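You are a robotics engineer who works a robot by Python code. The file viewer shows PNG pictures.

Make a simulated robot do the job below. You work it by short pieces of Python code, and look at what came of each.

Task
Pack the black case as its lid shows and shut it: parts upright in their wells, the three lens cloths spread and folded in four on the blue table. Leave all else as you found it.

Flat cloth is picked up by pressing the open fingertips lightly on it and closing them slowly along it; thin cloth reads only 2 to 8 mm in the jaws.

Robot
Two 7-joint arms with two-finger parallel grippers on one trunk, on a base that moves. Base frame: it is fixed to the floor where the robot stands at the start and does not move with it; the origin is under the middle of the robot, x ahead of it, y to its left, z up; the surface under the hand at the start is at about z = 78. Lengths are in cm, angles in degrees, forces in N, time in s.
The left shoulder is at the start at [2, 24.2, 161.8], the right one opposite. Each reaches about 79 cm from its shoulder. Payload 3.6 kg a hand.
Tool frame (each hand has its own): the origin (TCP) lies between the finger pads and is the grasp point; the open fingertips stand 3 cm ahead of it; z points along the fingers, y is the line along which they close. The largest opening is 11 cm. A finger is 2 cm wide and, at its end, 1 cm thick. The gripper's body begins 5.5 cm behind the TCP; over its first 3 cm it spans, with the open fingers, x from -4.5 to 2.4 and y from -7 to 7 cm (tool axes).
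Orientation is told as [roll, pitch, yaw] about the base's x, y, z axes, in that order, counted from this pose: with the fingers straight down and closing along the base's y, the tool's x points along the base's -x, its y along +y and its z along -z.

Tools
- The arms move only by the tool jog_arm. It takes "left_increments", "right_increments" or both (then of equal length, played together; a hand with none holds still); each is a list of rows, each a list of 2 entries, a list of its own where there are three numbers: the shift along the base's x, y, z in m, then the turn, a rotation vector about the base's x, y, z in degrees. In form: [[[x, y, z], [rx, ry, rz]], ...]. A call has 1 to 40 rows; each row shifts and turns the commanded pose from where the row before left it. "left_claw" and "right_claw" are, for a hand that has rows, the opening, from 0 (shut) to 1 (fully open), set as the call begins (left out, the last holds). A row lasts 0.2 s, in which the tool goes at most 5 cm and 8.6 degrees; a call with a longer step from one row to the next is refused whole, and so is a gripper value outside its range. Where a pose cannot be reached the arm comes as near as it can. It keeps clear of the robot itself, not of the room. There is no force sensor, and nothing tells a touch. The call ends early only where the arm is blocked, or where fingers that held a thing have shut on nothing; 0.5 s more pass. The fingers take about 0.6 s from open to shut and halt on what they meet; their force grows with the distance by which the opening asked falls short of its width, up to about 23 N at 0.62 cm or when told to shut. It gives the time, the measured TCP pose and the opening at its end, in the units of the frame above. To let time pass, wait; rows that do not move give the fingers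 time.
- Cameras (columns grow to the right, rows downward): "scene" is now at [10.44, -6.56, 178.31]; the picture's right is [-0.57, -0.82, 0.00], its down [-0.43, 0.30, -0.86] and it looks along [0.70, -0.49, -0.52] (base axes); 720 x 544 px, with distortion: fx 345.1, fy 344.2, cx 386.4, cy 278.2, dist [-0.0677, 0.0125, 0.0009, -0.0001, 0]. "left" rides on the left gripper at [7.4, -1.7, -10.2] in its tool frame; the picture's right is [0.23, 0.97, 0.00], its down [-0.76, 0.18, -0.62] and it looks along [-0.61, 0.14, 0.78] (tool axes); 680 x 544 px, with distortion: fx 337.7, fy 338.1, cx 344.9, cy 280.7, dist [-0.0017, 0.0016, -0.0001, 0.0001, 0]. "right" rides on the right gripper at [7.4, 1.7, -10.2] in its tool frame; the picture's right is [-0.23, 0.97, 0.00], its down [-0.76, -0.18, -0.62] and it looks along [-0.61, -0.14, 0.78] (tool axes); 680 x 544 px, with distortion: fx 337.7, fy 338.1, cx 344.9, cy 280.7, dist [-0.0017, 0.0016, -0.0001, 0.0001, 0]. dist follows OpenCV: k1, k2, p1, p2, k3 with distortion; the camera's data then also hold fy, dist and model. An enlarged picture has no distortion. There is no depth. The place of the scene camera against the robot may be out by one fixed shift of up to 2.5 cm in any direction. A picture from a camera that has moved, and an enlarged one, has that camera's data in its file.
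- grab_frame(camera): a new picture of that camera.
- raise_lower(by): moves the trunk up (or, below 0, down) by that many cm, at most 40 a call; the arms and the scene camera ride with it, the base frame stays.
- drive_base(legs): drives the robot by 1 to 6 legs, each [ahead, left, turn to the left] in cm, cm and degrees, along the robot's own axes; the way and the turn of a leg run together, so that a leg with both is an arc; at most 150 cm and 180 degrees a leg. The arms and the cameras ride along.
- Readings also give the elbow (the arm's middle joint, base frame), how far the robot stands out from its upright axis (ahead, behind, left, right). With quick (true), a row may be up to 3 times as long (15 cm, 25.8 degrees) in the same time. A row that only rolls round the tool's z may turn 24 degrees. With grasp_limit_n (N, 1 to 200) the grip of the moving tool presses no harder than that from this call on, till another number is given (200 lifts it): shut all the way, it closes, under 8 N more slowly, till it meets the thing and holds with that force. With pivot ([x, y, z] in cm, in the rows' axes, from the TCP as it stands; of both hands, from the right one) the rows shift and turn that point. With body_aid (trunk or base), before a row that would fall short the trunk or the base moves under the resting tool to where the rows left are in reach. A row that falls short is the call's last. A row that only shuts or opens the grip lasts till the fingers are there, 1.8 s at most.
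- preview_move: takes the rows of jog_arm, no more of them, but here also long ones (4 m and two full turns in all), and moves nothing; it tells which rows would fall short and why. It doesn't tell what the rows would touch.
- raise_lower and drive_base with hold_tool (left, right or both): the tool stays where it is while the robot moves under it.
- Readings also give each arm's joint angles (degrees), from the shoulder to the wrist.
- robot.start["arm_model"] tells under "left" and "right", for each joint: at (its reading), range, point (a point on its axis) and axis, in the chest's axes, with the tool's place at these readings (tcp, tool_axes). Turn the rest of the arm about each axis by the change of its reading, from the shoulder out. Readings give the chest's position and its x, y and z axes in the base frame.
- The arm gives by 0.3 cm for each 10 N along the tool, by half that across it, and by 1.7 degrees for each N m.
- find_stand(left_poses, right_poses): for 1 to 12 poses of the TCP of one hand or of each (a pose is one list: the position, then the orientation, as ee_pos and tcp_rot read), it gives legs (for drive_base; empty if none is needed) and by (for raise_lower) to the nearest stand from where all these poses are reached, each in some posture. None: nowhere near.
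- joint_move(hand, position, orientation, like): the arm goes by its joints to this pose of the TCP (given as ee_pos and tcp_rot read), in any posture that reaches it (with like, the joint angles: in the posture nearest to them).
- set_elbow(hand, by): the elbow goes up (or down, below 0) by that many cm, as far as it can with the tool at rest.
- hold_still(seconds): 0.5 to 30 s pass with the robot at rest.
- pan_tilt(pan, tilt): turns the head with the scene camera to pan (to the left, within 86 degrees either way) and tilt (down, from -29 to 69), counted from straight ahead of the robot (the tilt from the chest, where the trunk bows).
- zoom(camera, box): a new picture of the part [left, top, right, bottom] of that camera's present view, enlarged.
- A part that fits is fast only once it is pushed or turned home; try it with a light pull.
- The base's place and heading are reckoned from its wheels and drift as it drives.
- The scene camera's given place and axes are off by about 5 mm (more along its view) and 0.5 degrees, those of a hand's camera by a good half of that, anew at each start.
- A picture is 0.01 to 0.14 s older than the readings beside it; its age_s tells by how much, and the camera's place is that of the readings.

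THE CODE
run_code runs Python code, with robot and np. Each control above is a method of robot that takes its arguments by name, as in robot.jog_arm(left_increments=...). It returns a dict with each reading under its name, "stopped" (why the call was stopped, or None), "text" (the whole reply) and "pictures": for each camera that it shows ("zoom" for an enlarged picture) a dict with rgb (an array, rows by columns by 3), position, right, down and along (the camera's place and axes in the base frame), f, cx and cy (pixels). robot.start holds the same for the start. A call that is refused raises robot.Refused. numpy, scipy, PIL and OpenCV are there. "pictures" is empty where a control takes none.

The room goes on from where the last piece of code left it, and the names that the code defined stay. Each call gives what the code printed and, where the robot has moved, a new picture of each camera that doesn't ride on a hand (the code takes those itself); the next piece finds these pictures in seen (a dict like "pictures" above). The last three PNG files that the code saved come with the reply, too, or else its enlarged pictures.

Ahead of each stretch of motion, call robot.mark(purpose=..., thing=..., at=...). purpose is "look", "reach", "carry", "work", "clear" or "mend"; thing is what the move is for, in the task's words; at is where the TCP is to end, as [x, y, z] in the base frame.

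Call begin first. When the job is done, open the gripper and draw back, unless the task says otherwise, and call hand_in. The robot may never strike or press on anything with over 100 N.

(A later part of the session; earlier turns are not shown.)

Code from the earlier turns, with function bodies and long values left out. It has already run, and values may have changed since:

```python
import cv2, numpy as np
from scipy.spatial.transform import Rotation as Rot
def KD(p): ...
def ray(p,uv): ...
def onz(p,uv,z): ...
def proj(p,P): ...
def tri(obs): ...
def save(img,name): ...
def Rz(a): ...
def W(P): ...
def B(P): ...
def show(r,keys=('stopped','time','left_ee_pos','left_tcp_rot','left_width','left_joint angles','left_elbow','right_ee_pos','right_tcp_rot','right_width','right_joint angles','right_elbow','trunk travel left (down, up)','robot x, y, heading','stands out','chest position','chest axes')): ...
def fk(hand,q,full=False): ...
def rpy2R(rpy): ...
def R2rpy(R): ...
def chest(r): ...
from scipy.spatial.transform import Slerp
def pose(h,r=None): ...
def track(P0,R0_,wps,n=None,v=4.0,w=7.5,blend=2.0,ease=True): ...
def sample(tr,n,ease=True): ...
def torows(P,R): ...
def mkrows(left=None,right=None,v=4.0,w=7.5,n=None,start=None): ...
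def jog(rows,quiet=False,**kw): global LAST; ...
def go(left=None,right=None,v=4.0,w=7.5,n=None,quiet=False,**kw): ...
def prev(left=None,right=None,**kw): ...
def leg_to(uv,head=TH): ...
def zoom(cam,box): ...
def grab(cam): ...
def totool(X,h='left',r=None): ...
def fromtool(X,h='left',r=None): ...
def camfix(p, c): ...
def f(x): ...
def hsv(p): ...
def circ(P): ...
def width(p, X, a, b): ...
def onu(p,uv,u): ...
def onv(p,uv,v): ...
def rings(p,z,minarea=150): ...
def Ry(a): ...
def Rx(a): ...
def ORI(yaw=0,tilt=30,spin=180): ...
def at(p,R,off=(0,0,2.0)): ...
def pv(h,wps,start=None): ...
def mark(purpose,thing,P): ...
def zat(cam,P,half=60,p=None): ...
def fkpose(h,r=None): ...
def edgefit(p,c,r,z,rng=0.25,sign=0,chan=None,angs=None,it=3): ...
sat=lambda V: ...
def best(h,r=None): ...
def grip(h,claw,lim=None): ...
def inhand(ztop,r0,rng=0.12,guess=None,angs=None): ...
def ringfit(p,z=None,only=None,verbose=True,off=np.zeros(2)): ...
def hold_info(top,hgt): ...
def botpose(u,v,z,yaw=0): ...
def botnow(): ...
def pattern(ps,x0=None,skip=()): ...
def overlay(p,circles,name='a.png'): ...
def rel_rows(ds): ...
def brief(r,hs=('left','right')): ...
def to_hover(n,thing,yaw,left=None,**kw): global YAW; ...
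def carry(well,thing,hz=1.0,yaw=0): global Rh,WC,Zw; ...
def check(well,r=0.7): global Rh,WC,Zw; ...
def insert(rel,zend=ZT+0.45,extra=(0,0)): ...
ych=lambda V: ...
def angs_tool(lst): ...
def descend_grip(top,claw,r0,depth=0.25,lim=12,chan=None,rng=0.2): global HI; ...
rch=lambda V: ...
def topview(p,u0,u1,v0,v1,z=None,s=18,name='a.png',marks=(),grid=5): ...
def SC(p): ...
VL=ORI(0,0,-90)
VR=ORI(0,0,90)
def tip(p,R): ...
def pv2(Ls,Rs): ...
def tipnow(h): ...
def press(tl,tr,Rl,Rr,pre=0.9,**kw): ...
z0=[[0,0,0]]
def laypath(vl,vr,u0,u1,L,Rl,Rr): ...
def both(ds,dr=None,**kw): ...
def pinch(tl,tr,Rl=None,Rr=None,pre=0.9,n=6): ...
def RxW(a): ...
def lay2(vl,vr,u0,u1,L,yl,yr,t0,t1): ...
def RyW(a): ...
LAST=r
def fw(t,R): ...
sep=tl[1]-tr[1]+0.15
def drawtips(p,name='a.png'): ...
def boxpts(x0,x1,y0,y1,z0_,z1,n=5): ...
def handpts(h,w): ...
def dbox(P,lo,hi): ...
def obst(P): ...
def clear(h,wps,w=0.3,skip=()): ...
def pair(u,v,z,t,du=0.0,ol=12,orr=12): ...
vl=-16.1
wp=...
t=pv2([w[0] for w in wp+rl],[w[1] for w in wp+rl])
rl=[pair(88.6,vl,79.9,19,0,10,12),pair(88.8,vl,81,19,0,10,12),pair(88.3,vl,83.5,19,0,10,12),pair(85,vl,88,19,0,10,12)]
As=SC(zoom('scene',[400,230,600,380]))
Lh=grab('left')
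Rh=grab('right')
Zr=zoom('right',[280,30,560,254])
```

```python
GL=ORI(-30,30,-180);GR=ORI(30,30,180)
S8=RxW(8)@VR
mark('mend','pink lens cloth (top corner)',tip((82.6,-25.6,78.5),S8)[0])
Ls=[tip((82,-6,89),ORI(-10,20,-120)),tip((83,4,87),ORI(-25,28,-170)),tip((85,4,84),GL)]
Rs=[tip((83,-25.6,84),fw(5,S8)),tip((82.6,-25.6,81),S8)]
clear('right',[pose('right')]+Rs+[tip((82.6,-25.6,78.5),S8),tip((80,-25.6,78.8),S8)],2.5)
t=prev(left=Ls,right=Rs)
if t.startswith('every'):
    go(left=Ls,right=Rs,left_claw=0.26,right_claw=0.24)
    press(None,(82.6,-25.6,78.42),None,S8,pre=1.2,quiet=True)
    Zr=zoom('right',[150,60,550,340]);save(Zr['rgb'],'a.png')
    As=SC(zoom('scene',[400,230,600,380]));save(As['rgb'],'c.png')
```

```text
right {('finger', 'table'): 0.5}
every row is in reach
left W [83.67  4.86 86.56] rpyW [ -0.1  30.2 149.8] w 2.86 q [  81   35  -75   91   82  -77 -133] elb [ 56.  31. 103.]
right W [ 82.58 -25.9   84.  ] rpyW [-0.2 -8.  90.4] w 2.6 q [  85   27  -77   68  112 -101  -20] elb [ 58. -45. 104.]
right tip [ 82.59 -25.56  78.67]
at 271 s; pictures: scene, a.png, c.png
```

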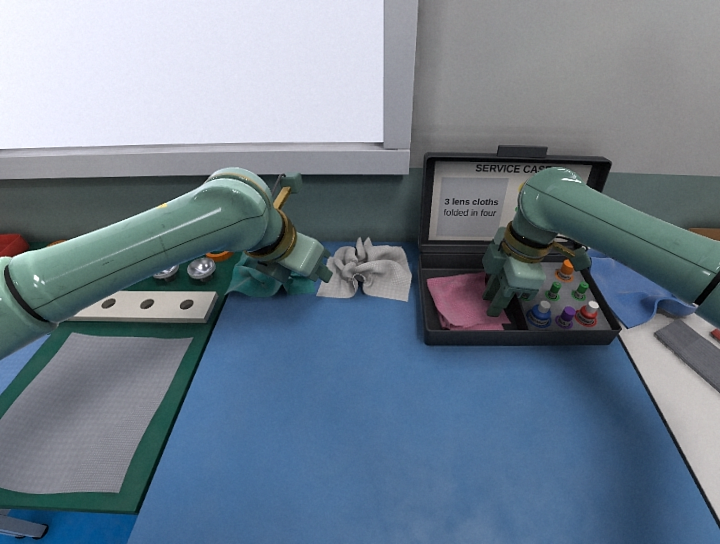

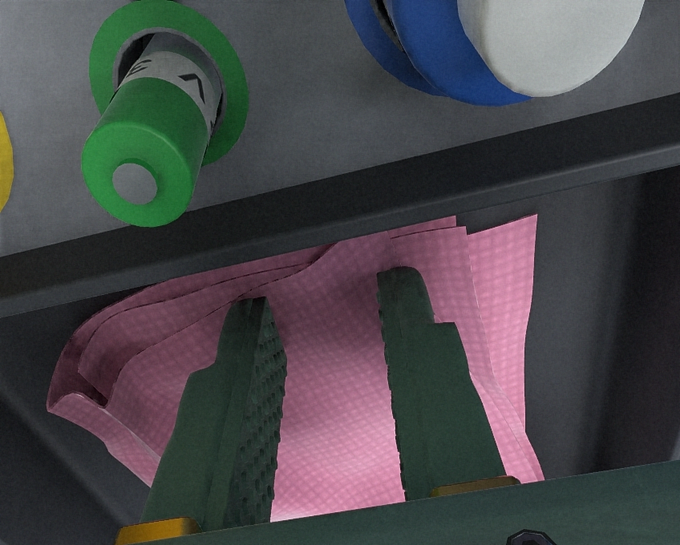

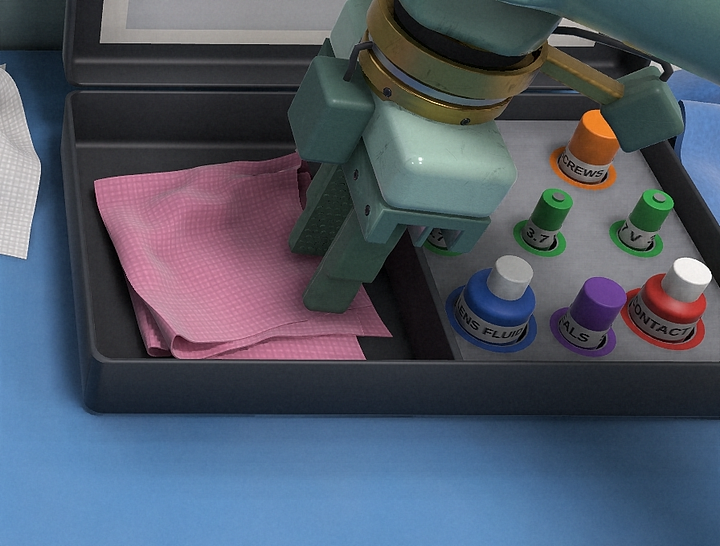

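```python
jog({'right_increments':rel_rows([[0,0,0.08]])+rel_rows(z0)},right_claw=0,grasp_limit_n=14)
jog({'right_increments':rel_rows([[0,0,0.8],[-0.7,0,0.2],[-0.7,0,0],[-0.1,0,-0.6],[0,0,-0.35]])})
As=SC(zoom('scene',[400,230,600,380]));save(As['rgb'],'a.png')
jog({'right_increments':rel_rows([[-0.4,0,0],[-0.4,0,0.1],[-0.1,0,1.2],[0,0,2],[0,0,2.5],[0,0,1.5]])},right_claw=0.24)
As=SC(zoom('scene',[400,230,600,380]));save(As['rgb'],'c.png')
Rh=grab('right');topview(Rh,73,94,-31,-12,z=78.6,s=32,name='b.png',grid=1);
```

```text
right W [ 82.59 -26.03  81.58] rpyW [-0.1 -8.1 89.9] w 0.18 q [ 83  27 -77  66 109 -98 -22] elb [ 58. -44. 103.]
right W [ 81.09 -26.03  81.6 ] rpyW [-0.1 -8.1 89.8] w 0.18 q [ 82  29 -77  72 109 -98 -19] elb [ 58. -46. 103.]
right W [ 80.19 -26.09  88.89] rpyW [-0.1 -8.1 89.8] w 2.68 q [  90   32  -77   79  118 -107  -11] elb [ 58. -47. 106.]
at 275 s; pictures: scene, a.png, c.png, b.png
```

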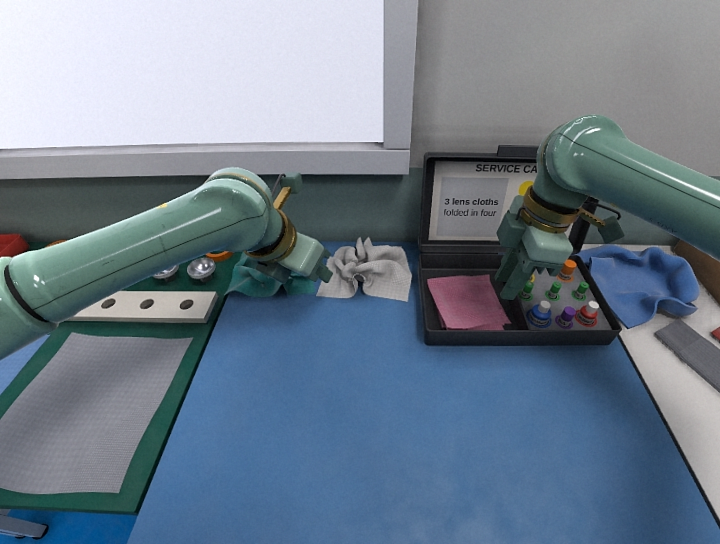

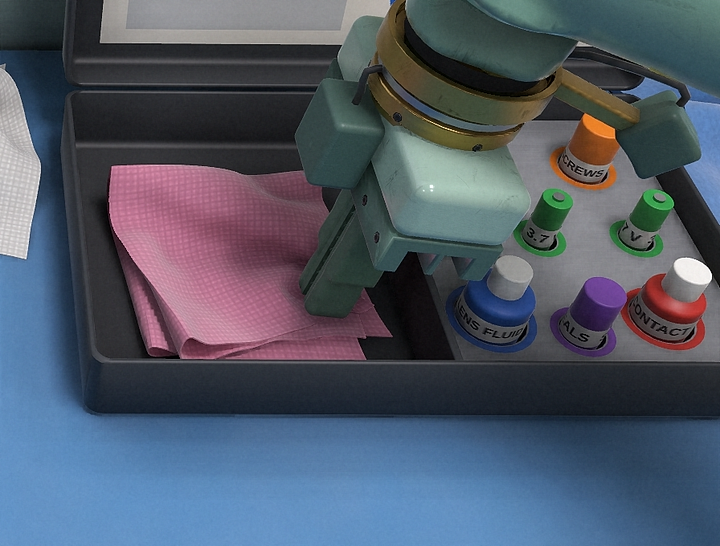

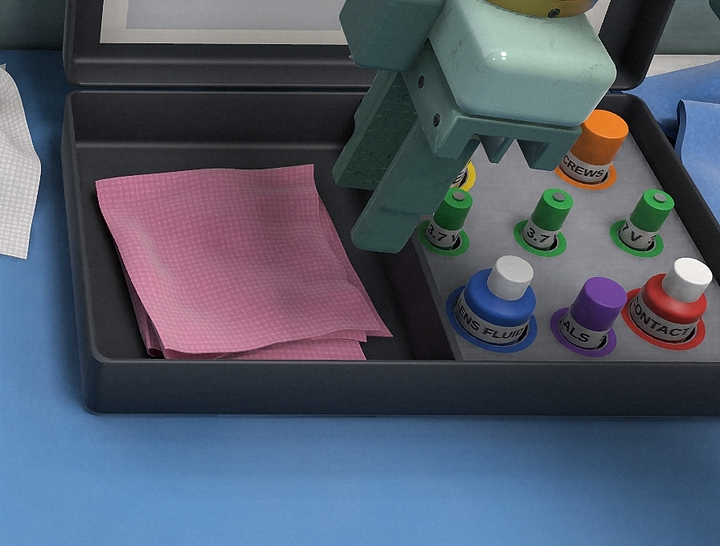

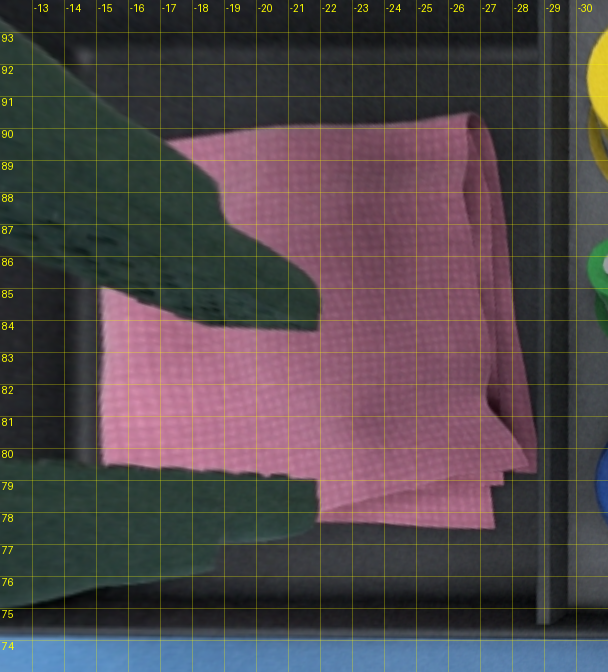

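```python
Lh=grab('left');topview(Lh,78,96,-14,14,z=78.05,s=25,name='a.png',grid=1)
As=SC(zoom('scene',[290,225,430,325]));topview(As,78,96,-14,14,z=78.05,s=25,name='b.png',grid=1);
```

```text
at 275 s; pictures: a.png, b.png
```

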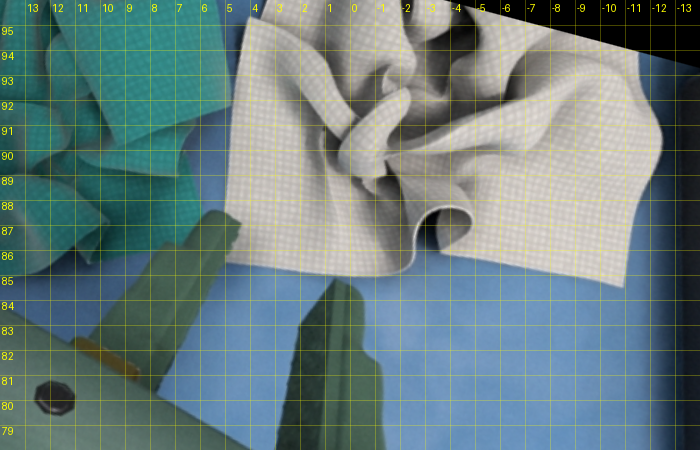

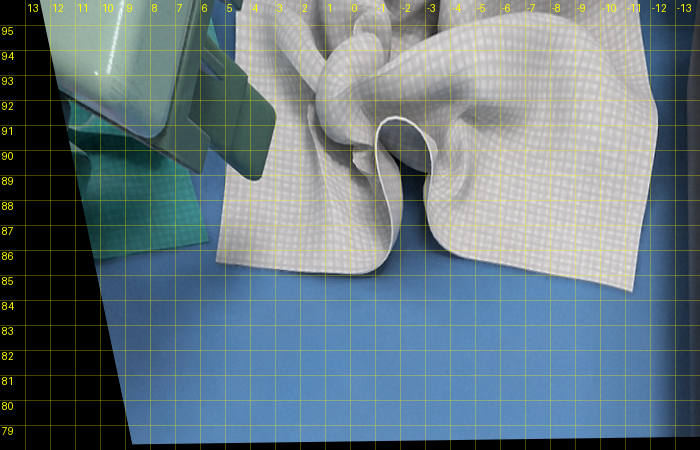

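```python
p=grab('scene'); save(p['rgb'],'s.png')
pl=grab('left'); save(pl['rgb'],'l.png')
z=zoom('scene',[215,225,430,325]); save(z['rgb'],'z.png')
print(tipnow('left'),tipnow('right'))
```

```text
[84.95  4.14 83.99] [ 80.19 -25.65  85.97]
at 275 s; pictures: s.png, l.png, z.png
```

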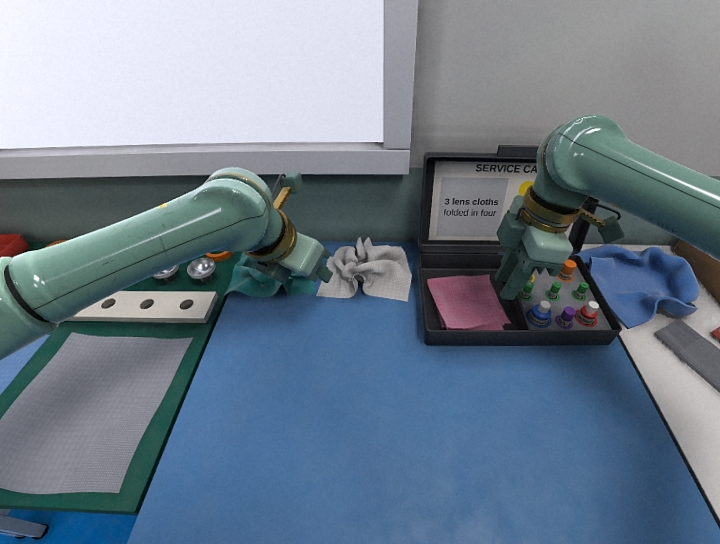

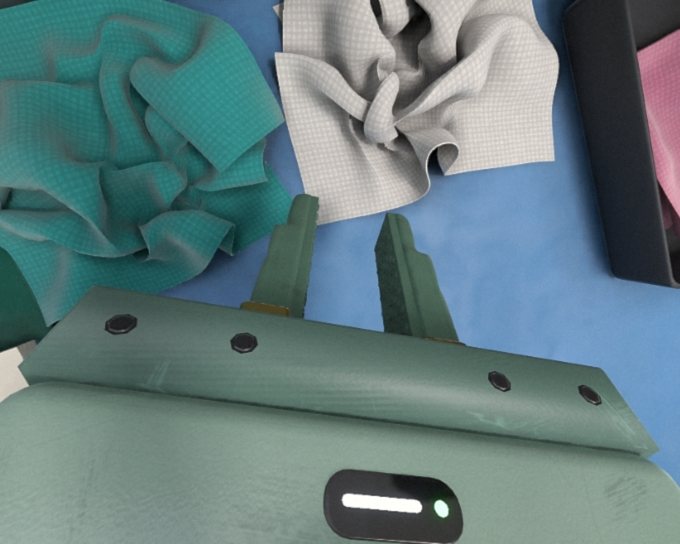

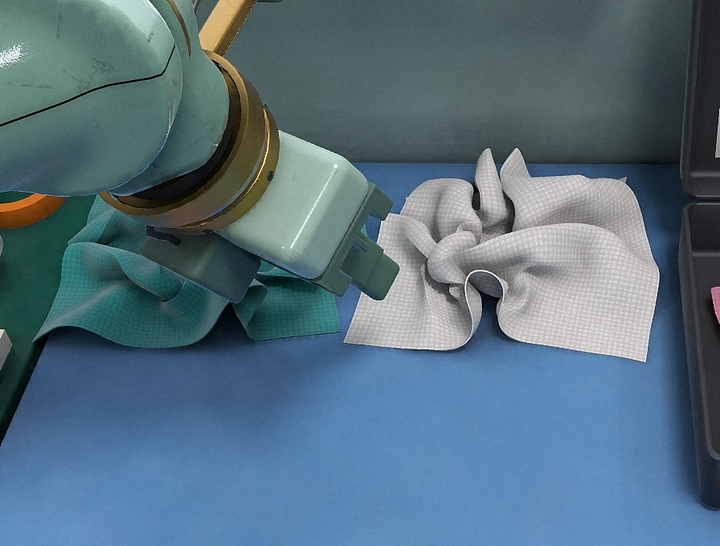

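```python
def foot(t,R,w):
    out=[]
    for s_ in(1,-1):
        pts=np.array([[1,s_*w/2,0],[-1,s_*w/2,0],[-1,s_*(w/2+1),0],[1,s_*(w/2+1),0]])
        out+=list(W(pts@R.T+B(t)))
    return out
RlW=ORI(-10,20,-180);RrW=ORI(5,20,180)
m=foot((86.8,2.5,78.2),RlW,2.86)+foot((86.0,-8.7,78.2),RrW,2.68)
topview(pl,78,102,-16,12,s=30,marks=m,name='a.png',grid=2)
topview(SC(p),78,102,-16,12,s=30,marks=m,name='b.png',grid=2)
print(np.round(m,2))
pv2([tip((86.8,2.5,79),RlW),tip((86.8,2.5,78.0),RlW)],None)
wr=[pose('right'),tip((83,-14,88),ORI(5,20,180))]
print(W(pose('right')[0]),LAST['right_joints'] if 'right_joints' in LAST else list(LAST.keys()))
```

```text
[[ 87.48   0.93  78.54]
 [ 85.63   1.25  77.86]
 [ 85.45   0.27  77.86]
 [ 87.3   -0.06  78.54]
 [ 87.97   3.75  78.54]
 [ 86.12   4.07  77.86]
 [ 86.3    5.06  77.86]
 [ 88.15   4.73  78.54]
 [ 87.05  -9.95  78.54]
 [ 85.18 -10.12  77.86]
 [ 85.27 -11.11  77.86]
 [ 87.14 -10.95  78.54]
 [ 86.82  -7.28  78.54]
 [ 84.95  -7.45  77.86]
 [ 84.86  -6.45  77.86]
 [ 86.73  -6.29  78.54]]
every row is in reach
[ 80.19 -26.09  88.89] ['stopped', 'text', 'time', 'left_ee_pos', 'left_tcp_rot', 'left_width', 'left_joint angles', 'left_elbow', 'right_ee_pos', 'right_tcp_rot', 'right_width', 'right_joint angles', 'right_elbow', "right joints allow a turn about the tool's z of", 'trunk travel left (down, up)', 'robot x, y, heading', 'stands out', 'chest position', 'chest axes', 'head pan, tilt', 'pictures']
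at 275 s; pictures: scene, a.png, b.png
```

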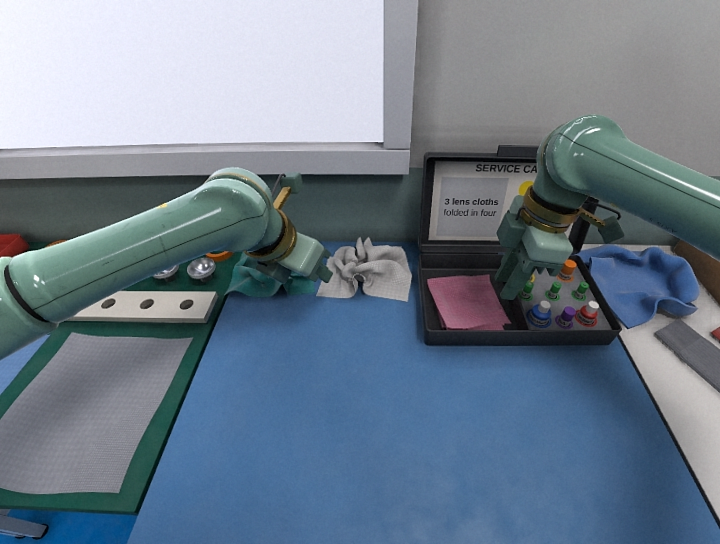

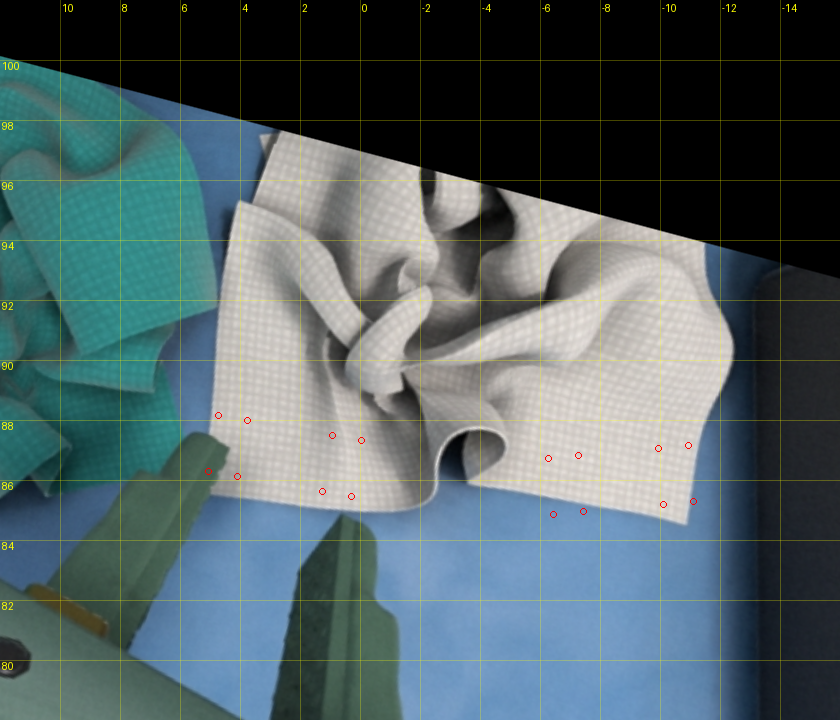

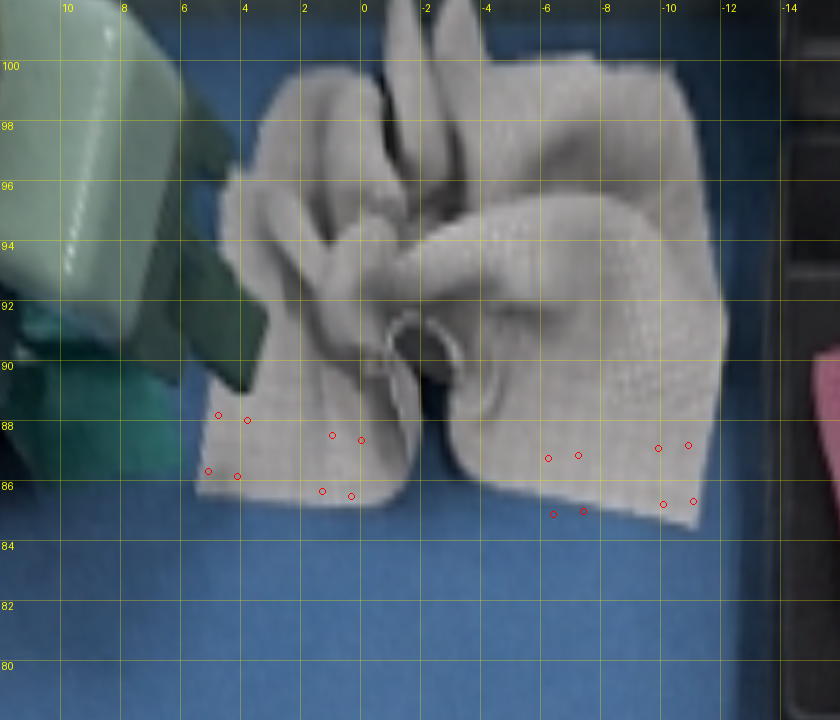

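```python
tl=np.array([87.25,2.45,78.05])
mark('reach','white lens cloth',tip(tl,RlW)[0])
pinch(tl,None,RlW,None,pre=1.0,n=7)
pl=grab('left'); save(pl['rgb'],'l.png')
z=zoom('left',[230,110,470,302]); save(z['rgb'],'z.png')
z2=zoom('scene',[215,225,430,325]); save(z2['rgb'],'z2.png')
```

```text
left tip [87.25  2.39 78.31]
left W [86.25  2.55 81.07] rpyW [ -0.1  19.9 170.2] w 0.18 q [  82   20  -79   70   82  -85 -114] elb [ 59.  23. 102.]
at 280 s; pictures: scene, l.png, z.png, z2.png
```

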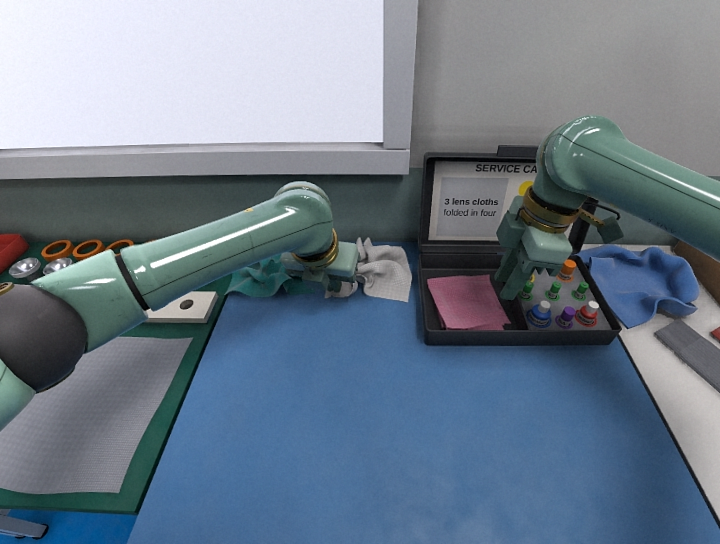

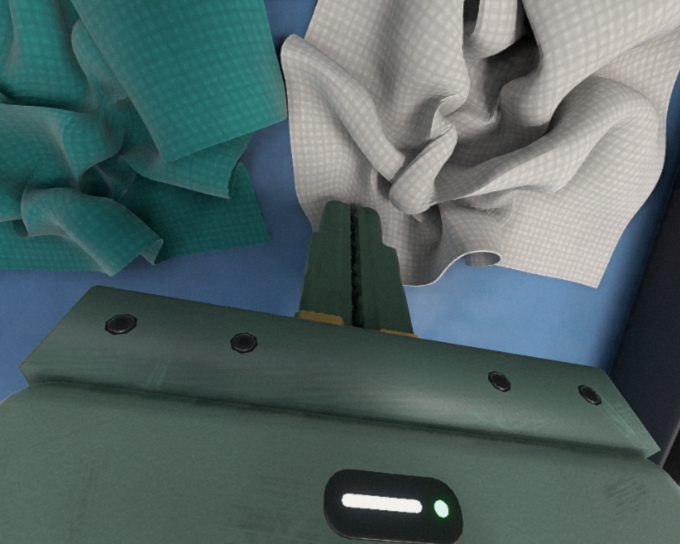

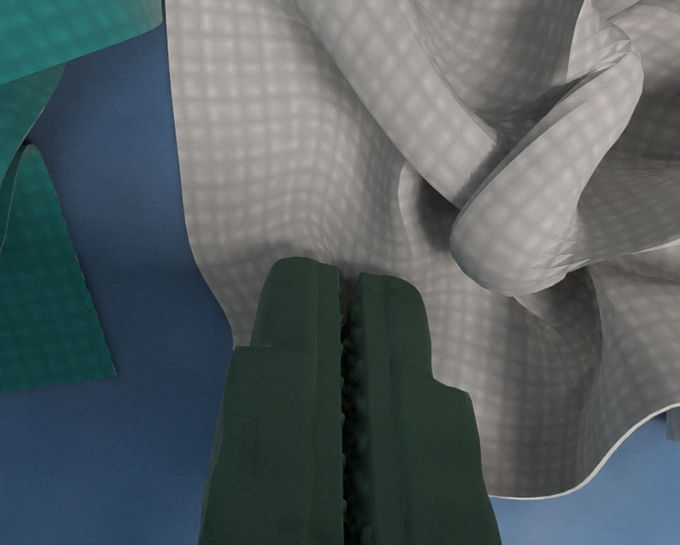

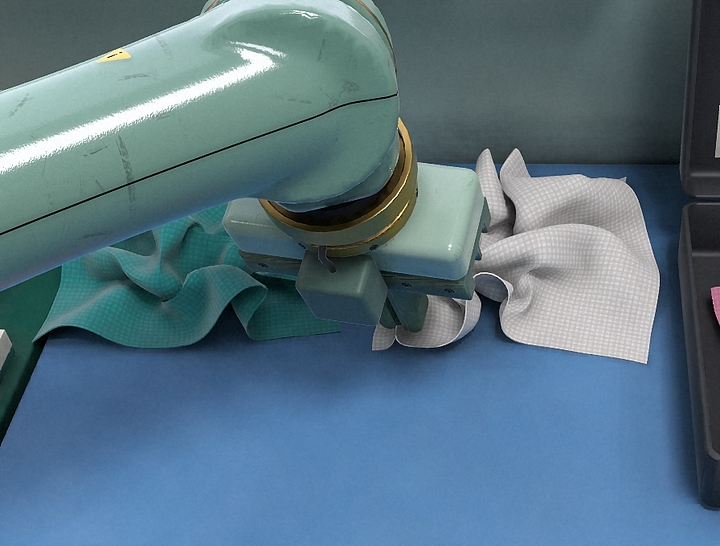

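```python
wl=[tip((86.3,3.5,80.3),RlW),tip((83.5,7.3,81.8),ORI(-12,20,-180))]
Rmid=Slerp([0,1],Rot.from_matrix([pose('right')[1],RrW]))(0.6).as_matrix()
wr=[tip((82.5,-15.5,86.8),Rmid),tip((85.3,-9.0,83.0),RrW)]
clear('right',[pose('right')]+wr+[tip((86.6,-8.9,78.1),RrW)],w=2.7)
t=prev(left=wl,right=wr)
```

```text
right {('finger', 'left'): 1.2, ('finger', 'table'): -0.1}
every row is in reach
at 280 s; pictures: scene
```

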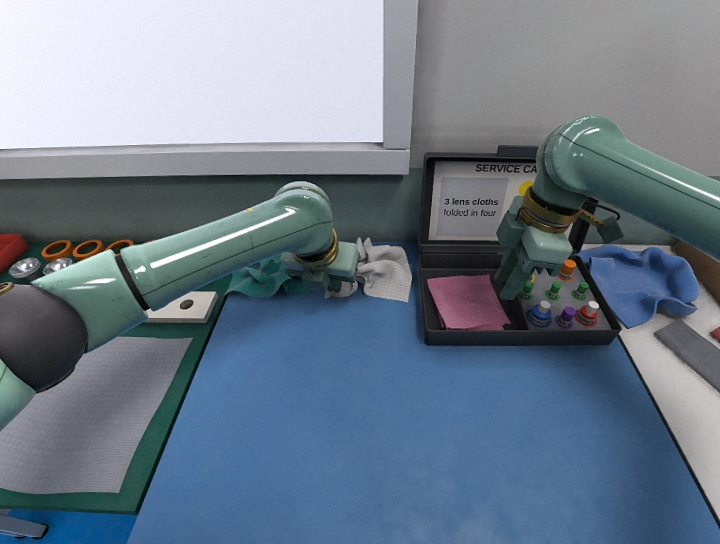

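```python
mark('reach','white lens cloth',tip((86.6,-8.9,78.1),RrW)[0])
r=go(left=wl,right=wr,left_claw=0,grasp_limit_n=16)
pr=grab('right'); save(pr['rgb'],'r.png')
p=grab('scene')
m=foot((86.5,-8.8,78.2),RrW,2.68)
topview(pr,78,102,-16,12,s=30,marks=m,name='a.png',grid=2)
z2=zoom('scene',[215,225,430,325]); save(z2['rgb'],'z2.png')
```

```text
left W [82.47  7.5  84.47] rpyW [  0.1  19.9 167.9] w 0.18 q [  82   33  -78   88   87  -90 -111] elb [ 56.  30. 103.]
right W [84.29 -9.06 85.88] rpyW [   0.3   20.  -175. ] w 2.68 q [ 86   5 -78  66  84 -97 -95] elb [ 61. -33. 103.]
at 284 s; pictures: scene, r.png, a.png, z2.png
```

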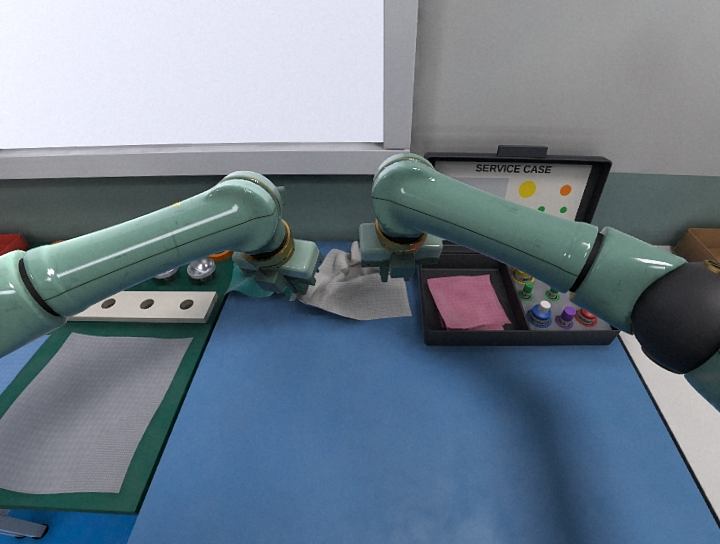

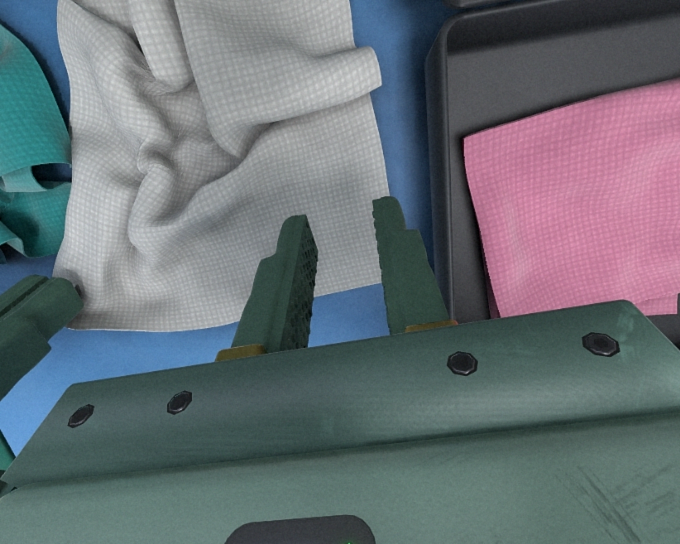

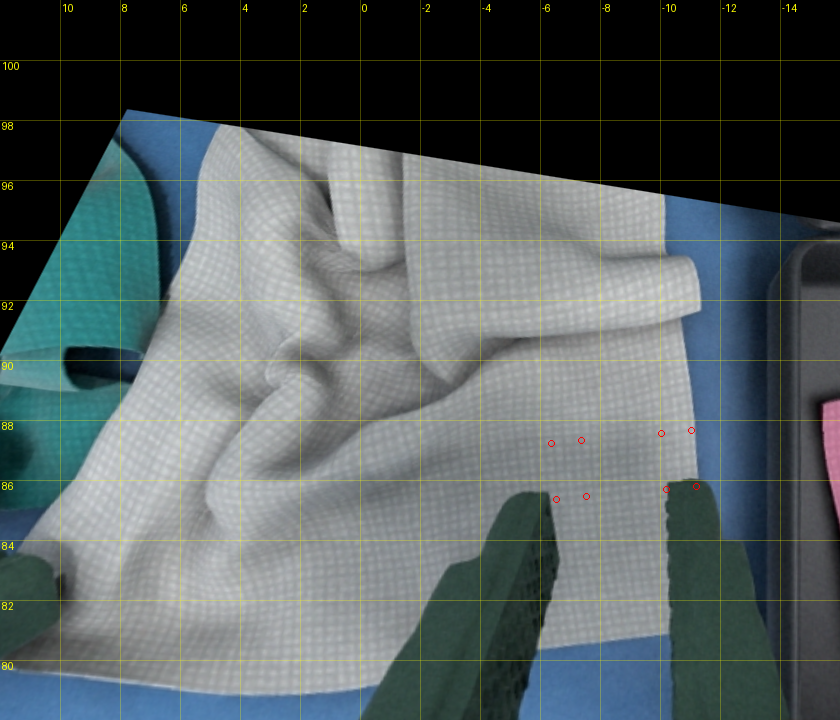

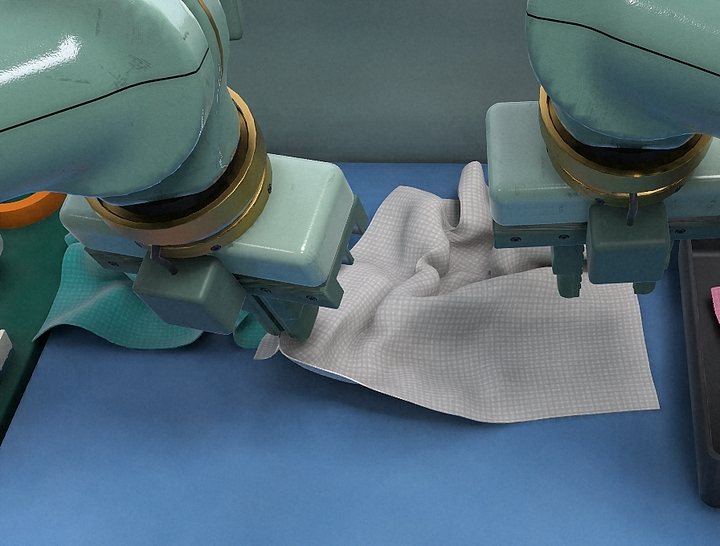

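```python
zs=SC(z2)
for q in [(660,409),(641,295),(505,423),(580,415),(255,358)]:
    print(q,np.round(W(onz(zs,q,78.05)),2))
RrW=ORI(5,20,180)
m=foot((82.45,-9.2,78.2),RrW,2.68)
topview(zs,74,96,-16,12,s=30,marks=m,name='b.png',grid=2)
clear('right',[pose('right'),tip((82.45,-9.2,79.1),RrW),tip((82.45,-9.2,78.1),RrW)],w=2.7)
```

```text
(660, 409) [ 81.12 -11.94  78.05]
(641, 295) [ 89.44 -11.2   78.05]
(505, 423) [80.09 -3.86 78.05]
(580, 415) [80.67 -7.75 78.05]
(255, 358) [84.35 10.02 78.05]
right {('finger', 'left'): 0.9, ('finger', 'table'): -0.1}
at 284 s; pictures: b.png
```

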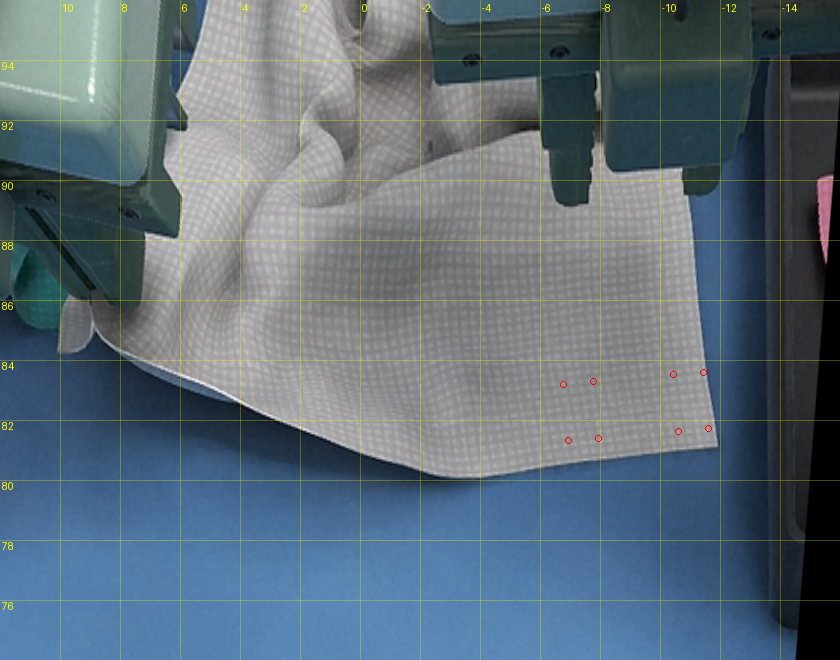

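```python
tr=np.array([82.55,-9.25,78.1])
mark('reach','white lens cloth',tip(tr,RrW)[0])
pinch(None,tr,None,RrW,pre=1.0,n=7)
z=zoom('right',[230,110,470,302]); save(z['rgb'],'z.png')
z2=zoom('scene',[215,225,430,365]); save(z2['rgb'],'z2.png')
print(LAST['left_width'])
```

```text
right tip [82.51 -9.22 78.3 ]
right W [81.47 -9.23 81.11] rpyW [  -0.2   20.3 -174.8] w 0.21 q [ 80   8 -81  73  78 -94 -92] elb [ 60. -34. 100.]
0.18
at 289 s; pictures: scene, z.png, z2.png
```

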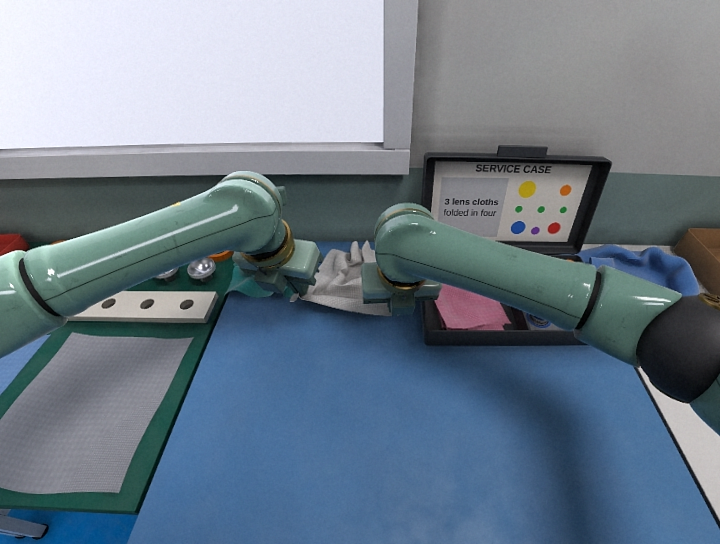

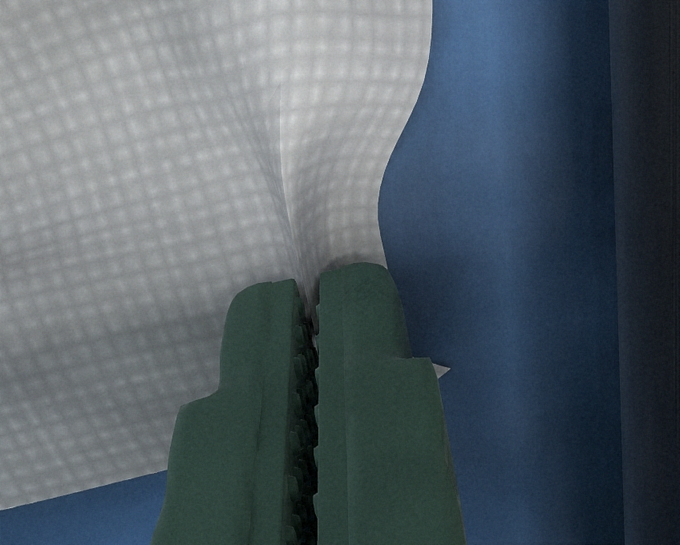

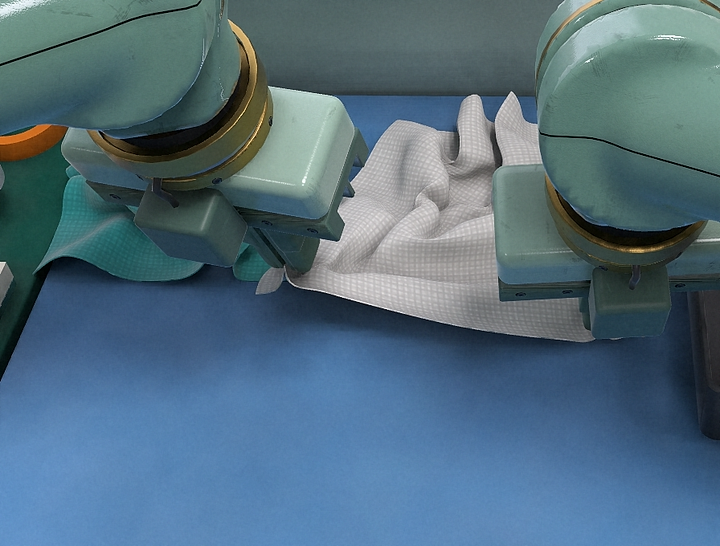

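```python
yl,yr,t0=-6,6,35
wl=[tip((82.8,8.3,86),ORI(-11,22,-180)),tip((81,11,95),ORI(-8,28,-180)),tip((80.5,12.0,103.3),ORI(yl,t0,-180))]
wr=[tip((82.2,-8.4,84.5),ORI(5,22,180)),tip((81,-5.9,95),ORI(6,28,180)),tip((80.5,-5.0,103.3),ORI(yr,t0,180))]
Ll,Lr=lay2(12.0,-5.0,80.5,54.5,22.5,yl,yr,t0,0)
t=pv2(wl+Ll,wr+Lr)
clear('right',[pose('right')]+wr+Lr,w=0.3)
```

```text
every row is in reach
right {('finger', 'table'): 0.1}
at 289 s; pictures: scene
```

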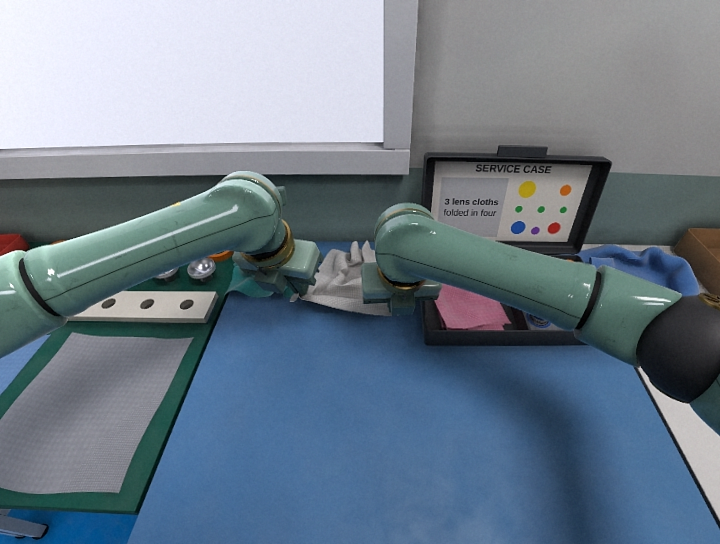

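```python
mark('work','white lens cloth',wl[-1][0])
r=go(left=wl,right=wr,v=3.0,left_claw=0,right_claw=0,grasp_limit_n=16)
z2=zoom('scene',[200,130,480,340]); save(z2['rgb'],'z2.png')
pl=grab('left'); save(pl['rgb'],'l.png')
pr=grab('right'); save(pr['rgb'],'r.png')
```

```text
left W [ 78.76  12.18 105.79] rpyW [ -0.1  35.2 173.7] w 0.18 q [ 103   48  -73  111  100 -104  -93] elb [ 53.  37. 113.]
right W [ 78.78  -5.14 105.59] rpyW [   0.    34.8 -174.4] w 0.21 q [ 104    6  -76   89   97 -117  -70] elb [ 62. -33. 114.]
at 293 s; pictures: scene, z2.png, l.png, r.png
```

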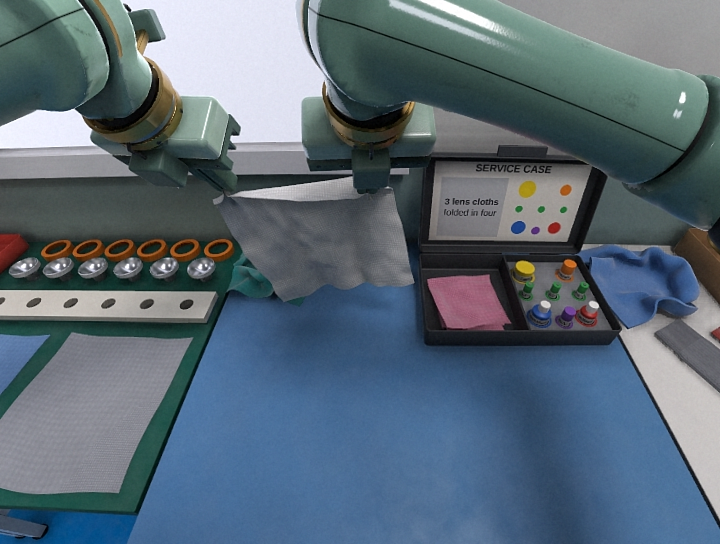

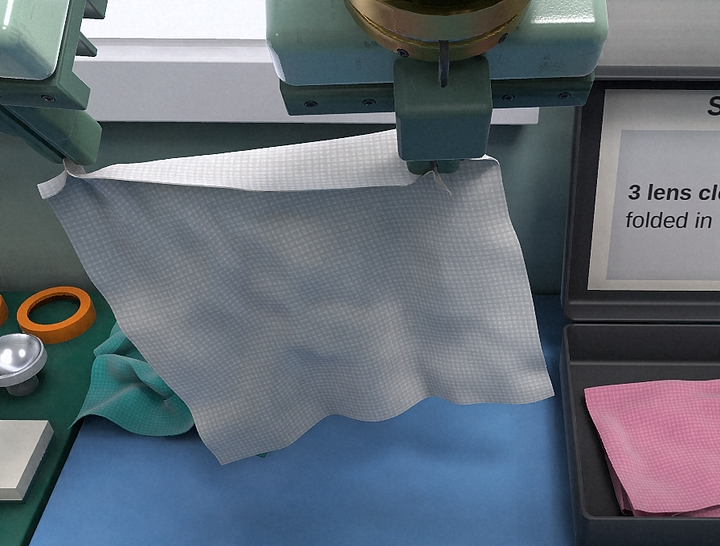

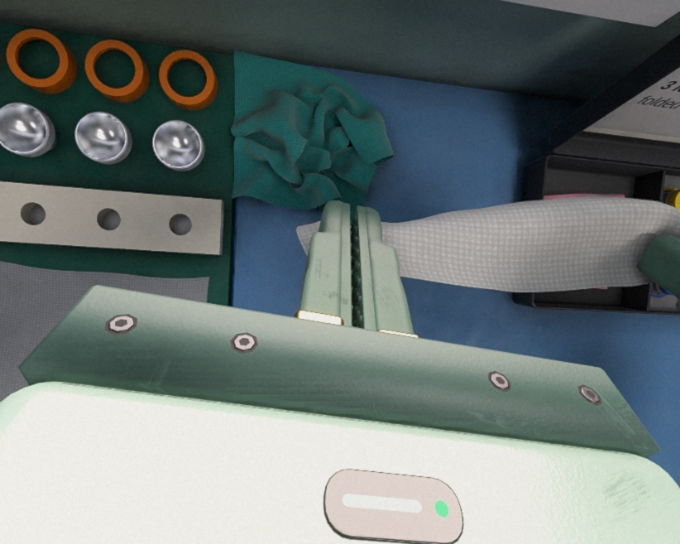

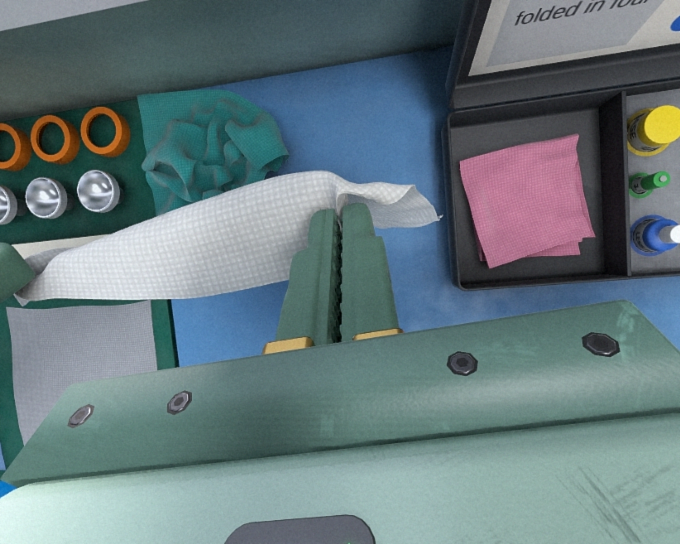

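```python
zs=SC(z2)
try:
    print(np.round(W(tri([(zs,(553,396)),(pr,(440,218))])[0]),1))
except Exception as e: print(e)
for zz in (78,80,82): print(np.round(W(onz(zs,(553,396),zz)),1),np.round(W(onz(zs,(221,464),zz)),1))
```

```text
[ 82.1 -11.9  85.4]
[ 89.3 -12.8  78. ] [82.4 10.8 78. ]
[ 87.4 -12.6  80. ] [80.7 10.  80. ]
[ 85.5 -12.4  82. ] [79.1  9.3 82. ]
at 293 s; pictures: none, as the robot has not moved
```

```python
Ll,Lr=lay2(12.9,-4.2,80.5,54.5,22.5,yl,yr,t0,0)
# right side hangs higher: let that hand lead down a little in the first part
Lr=[(P+np.array([0,0,d]),R) for (P,R),d in zip(Lr,(-1.5,-2.0,-1.5,-0.5,0,0,0))]
Ll[-1]=(Ll[-1][0]+[0,0,0.1],Ll[-1][1]);Lr[-1]=(Lr[-1][0]+[0,0,0.15],Lr[-1][1])
mark('work','white lens cloth',Ll[-1][0])
r=go(left=Ll,right=Lr,v=2.6)
print(tipnow('left'),tipnow('right'))
p=grab('scene')
topview(SC(p),44,88,-16,24,s=18,name='a.png')
pl=grab('left'); save(pl['rgb'],'l.png')
pr=grab('right'); save(pr['rgb'],'r.png')
```

```text
left W [54.49 12.85 81.1 ] rpyW [  0.2   0.  174.5] w 0.18 q [  78   58  -92  138   96 -102  -73] elb [ 47.  41. 104.]
right W [54.52 -4.23 81.26] rpyW [  -0.4    0.3 -174. ] w 0.21 q [  82    6  -95  111  104 -110  -44] elb [ 60. -33. 101.]
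[54.49 12.84 78.13] [54.52 -4.21 78.28]
at 297 s; pictures: scene, a.png, l.png, r.png
```

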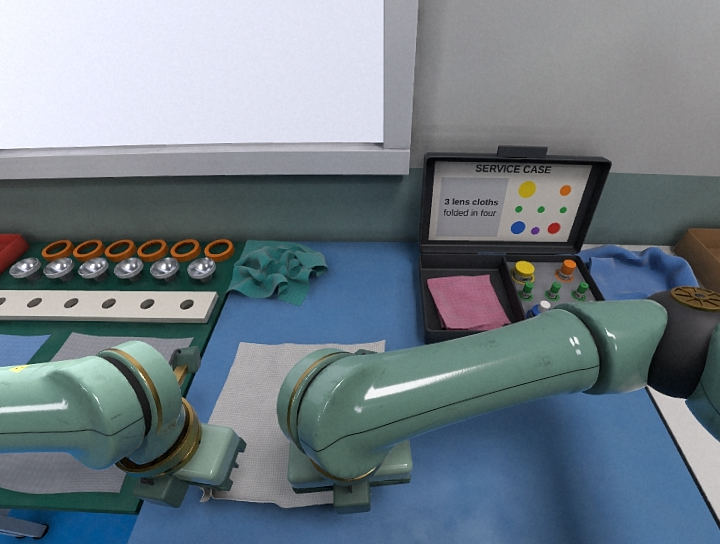

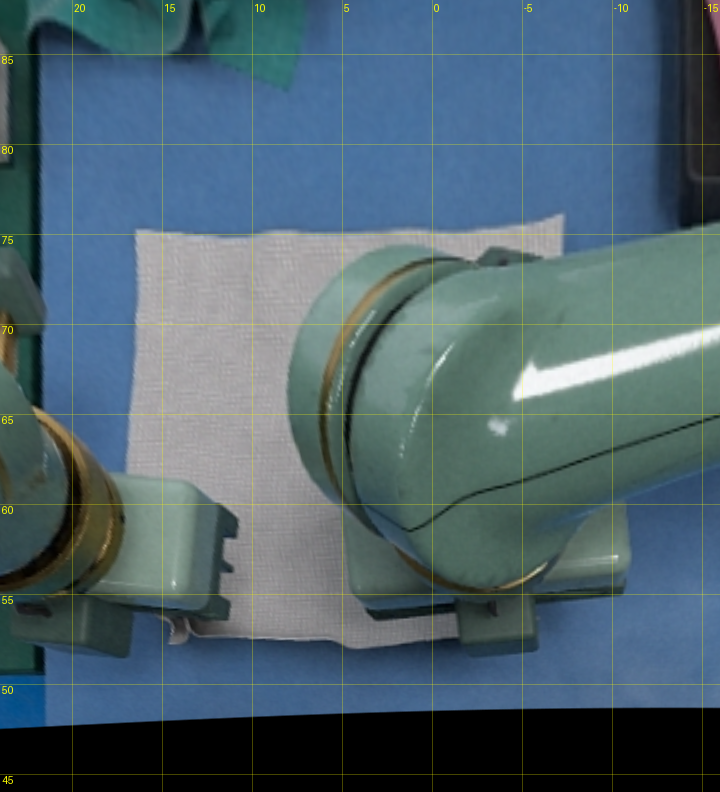

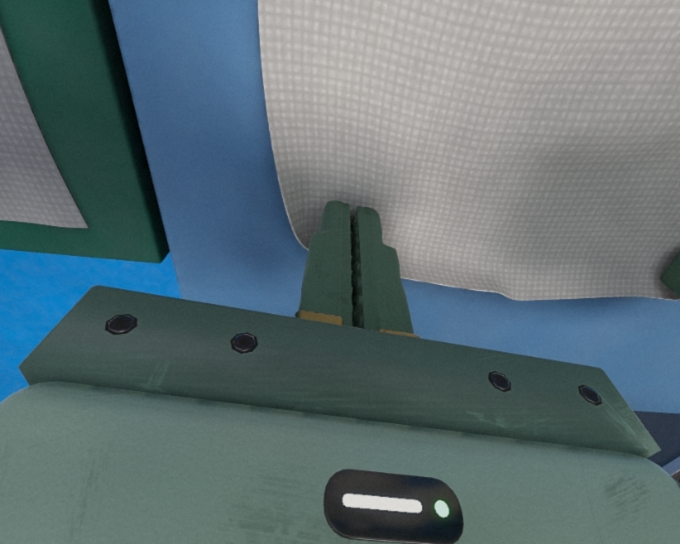

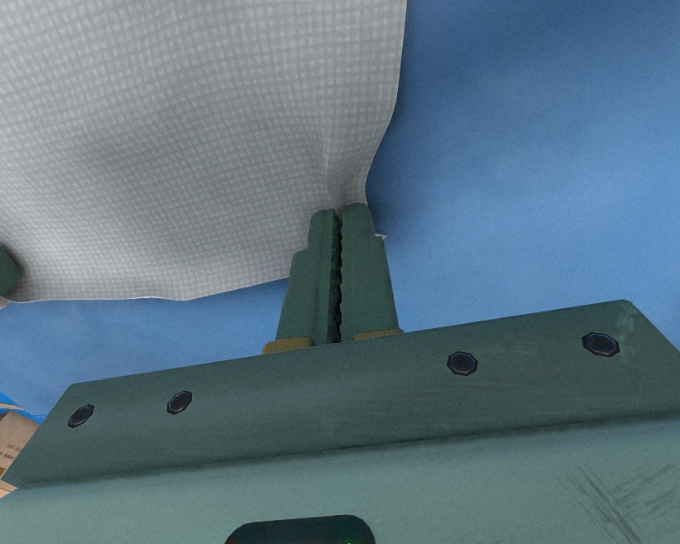

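```python
mark('clear','white lens cloth',B((54.5,14.5,86)))
both([[0,0,-0.12]],quiet=True)
both([[0,0.1,0],[0,0.55,0],[0,0.55,0],[0,0.35,0],[0,0,0],[0,0,0.6],[0,0,1.6],[0,0,1.6]],[[0,-0.1,0],[0,-0.55,0],[0,-0.55,0],[0,-0.35,0],[0,0,0],[0,0,0.6],[0,0,1.6],[0,0,1.6]],left_claw=0.27,right_claw=0.27)
p=grab('scene')
topview(SC(p),44,88,-16,24,s=18,name='a.png')
pl=grab('left'); topview(pl,44,88,-16,24,s=18,name='l.png')
pr=grab('right'); topview(pr,44,88,-16,24,s=18,name='r.png')
```

```text
left W [54.56 14.51 84.65] rpyW [ -0.2  -0.1 174.6] w 2.99 q [  84   63  -90  141  105 -105  -74] elb [ 46.  42. 106.]
right W [54.54 -5.92 84.68] rpyW [  -0.1   -0.1 -174. ] w 3.02 q [  88    8  -93  116  111 -112  -42] elb [ 61. -34. 104.]
at 305 s; pictures: scene, a.png, l.png, r.png
```

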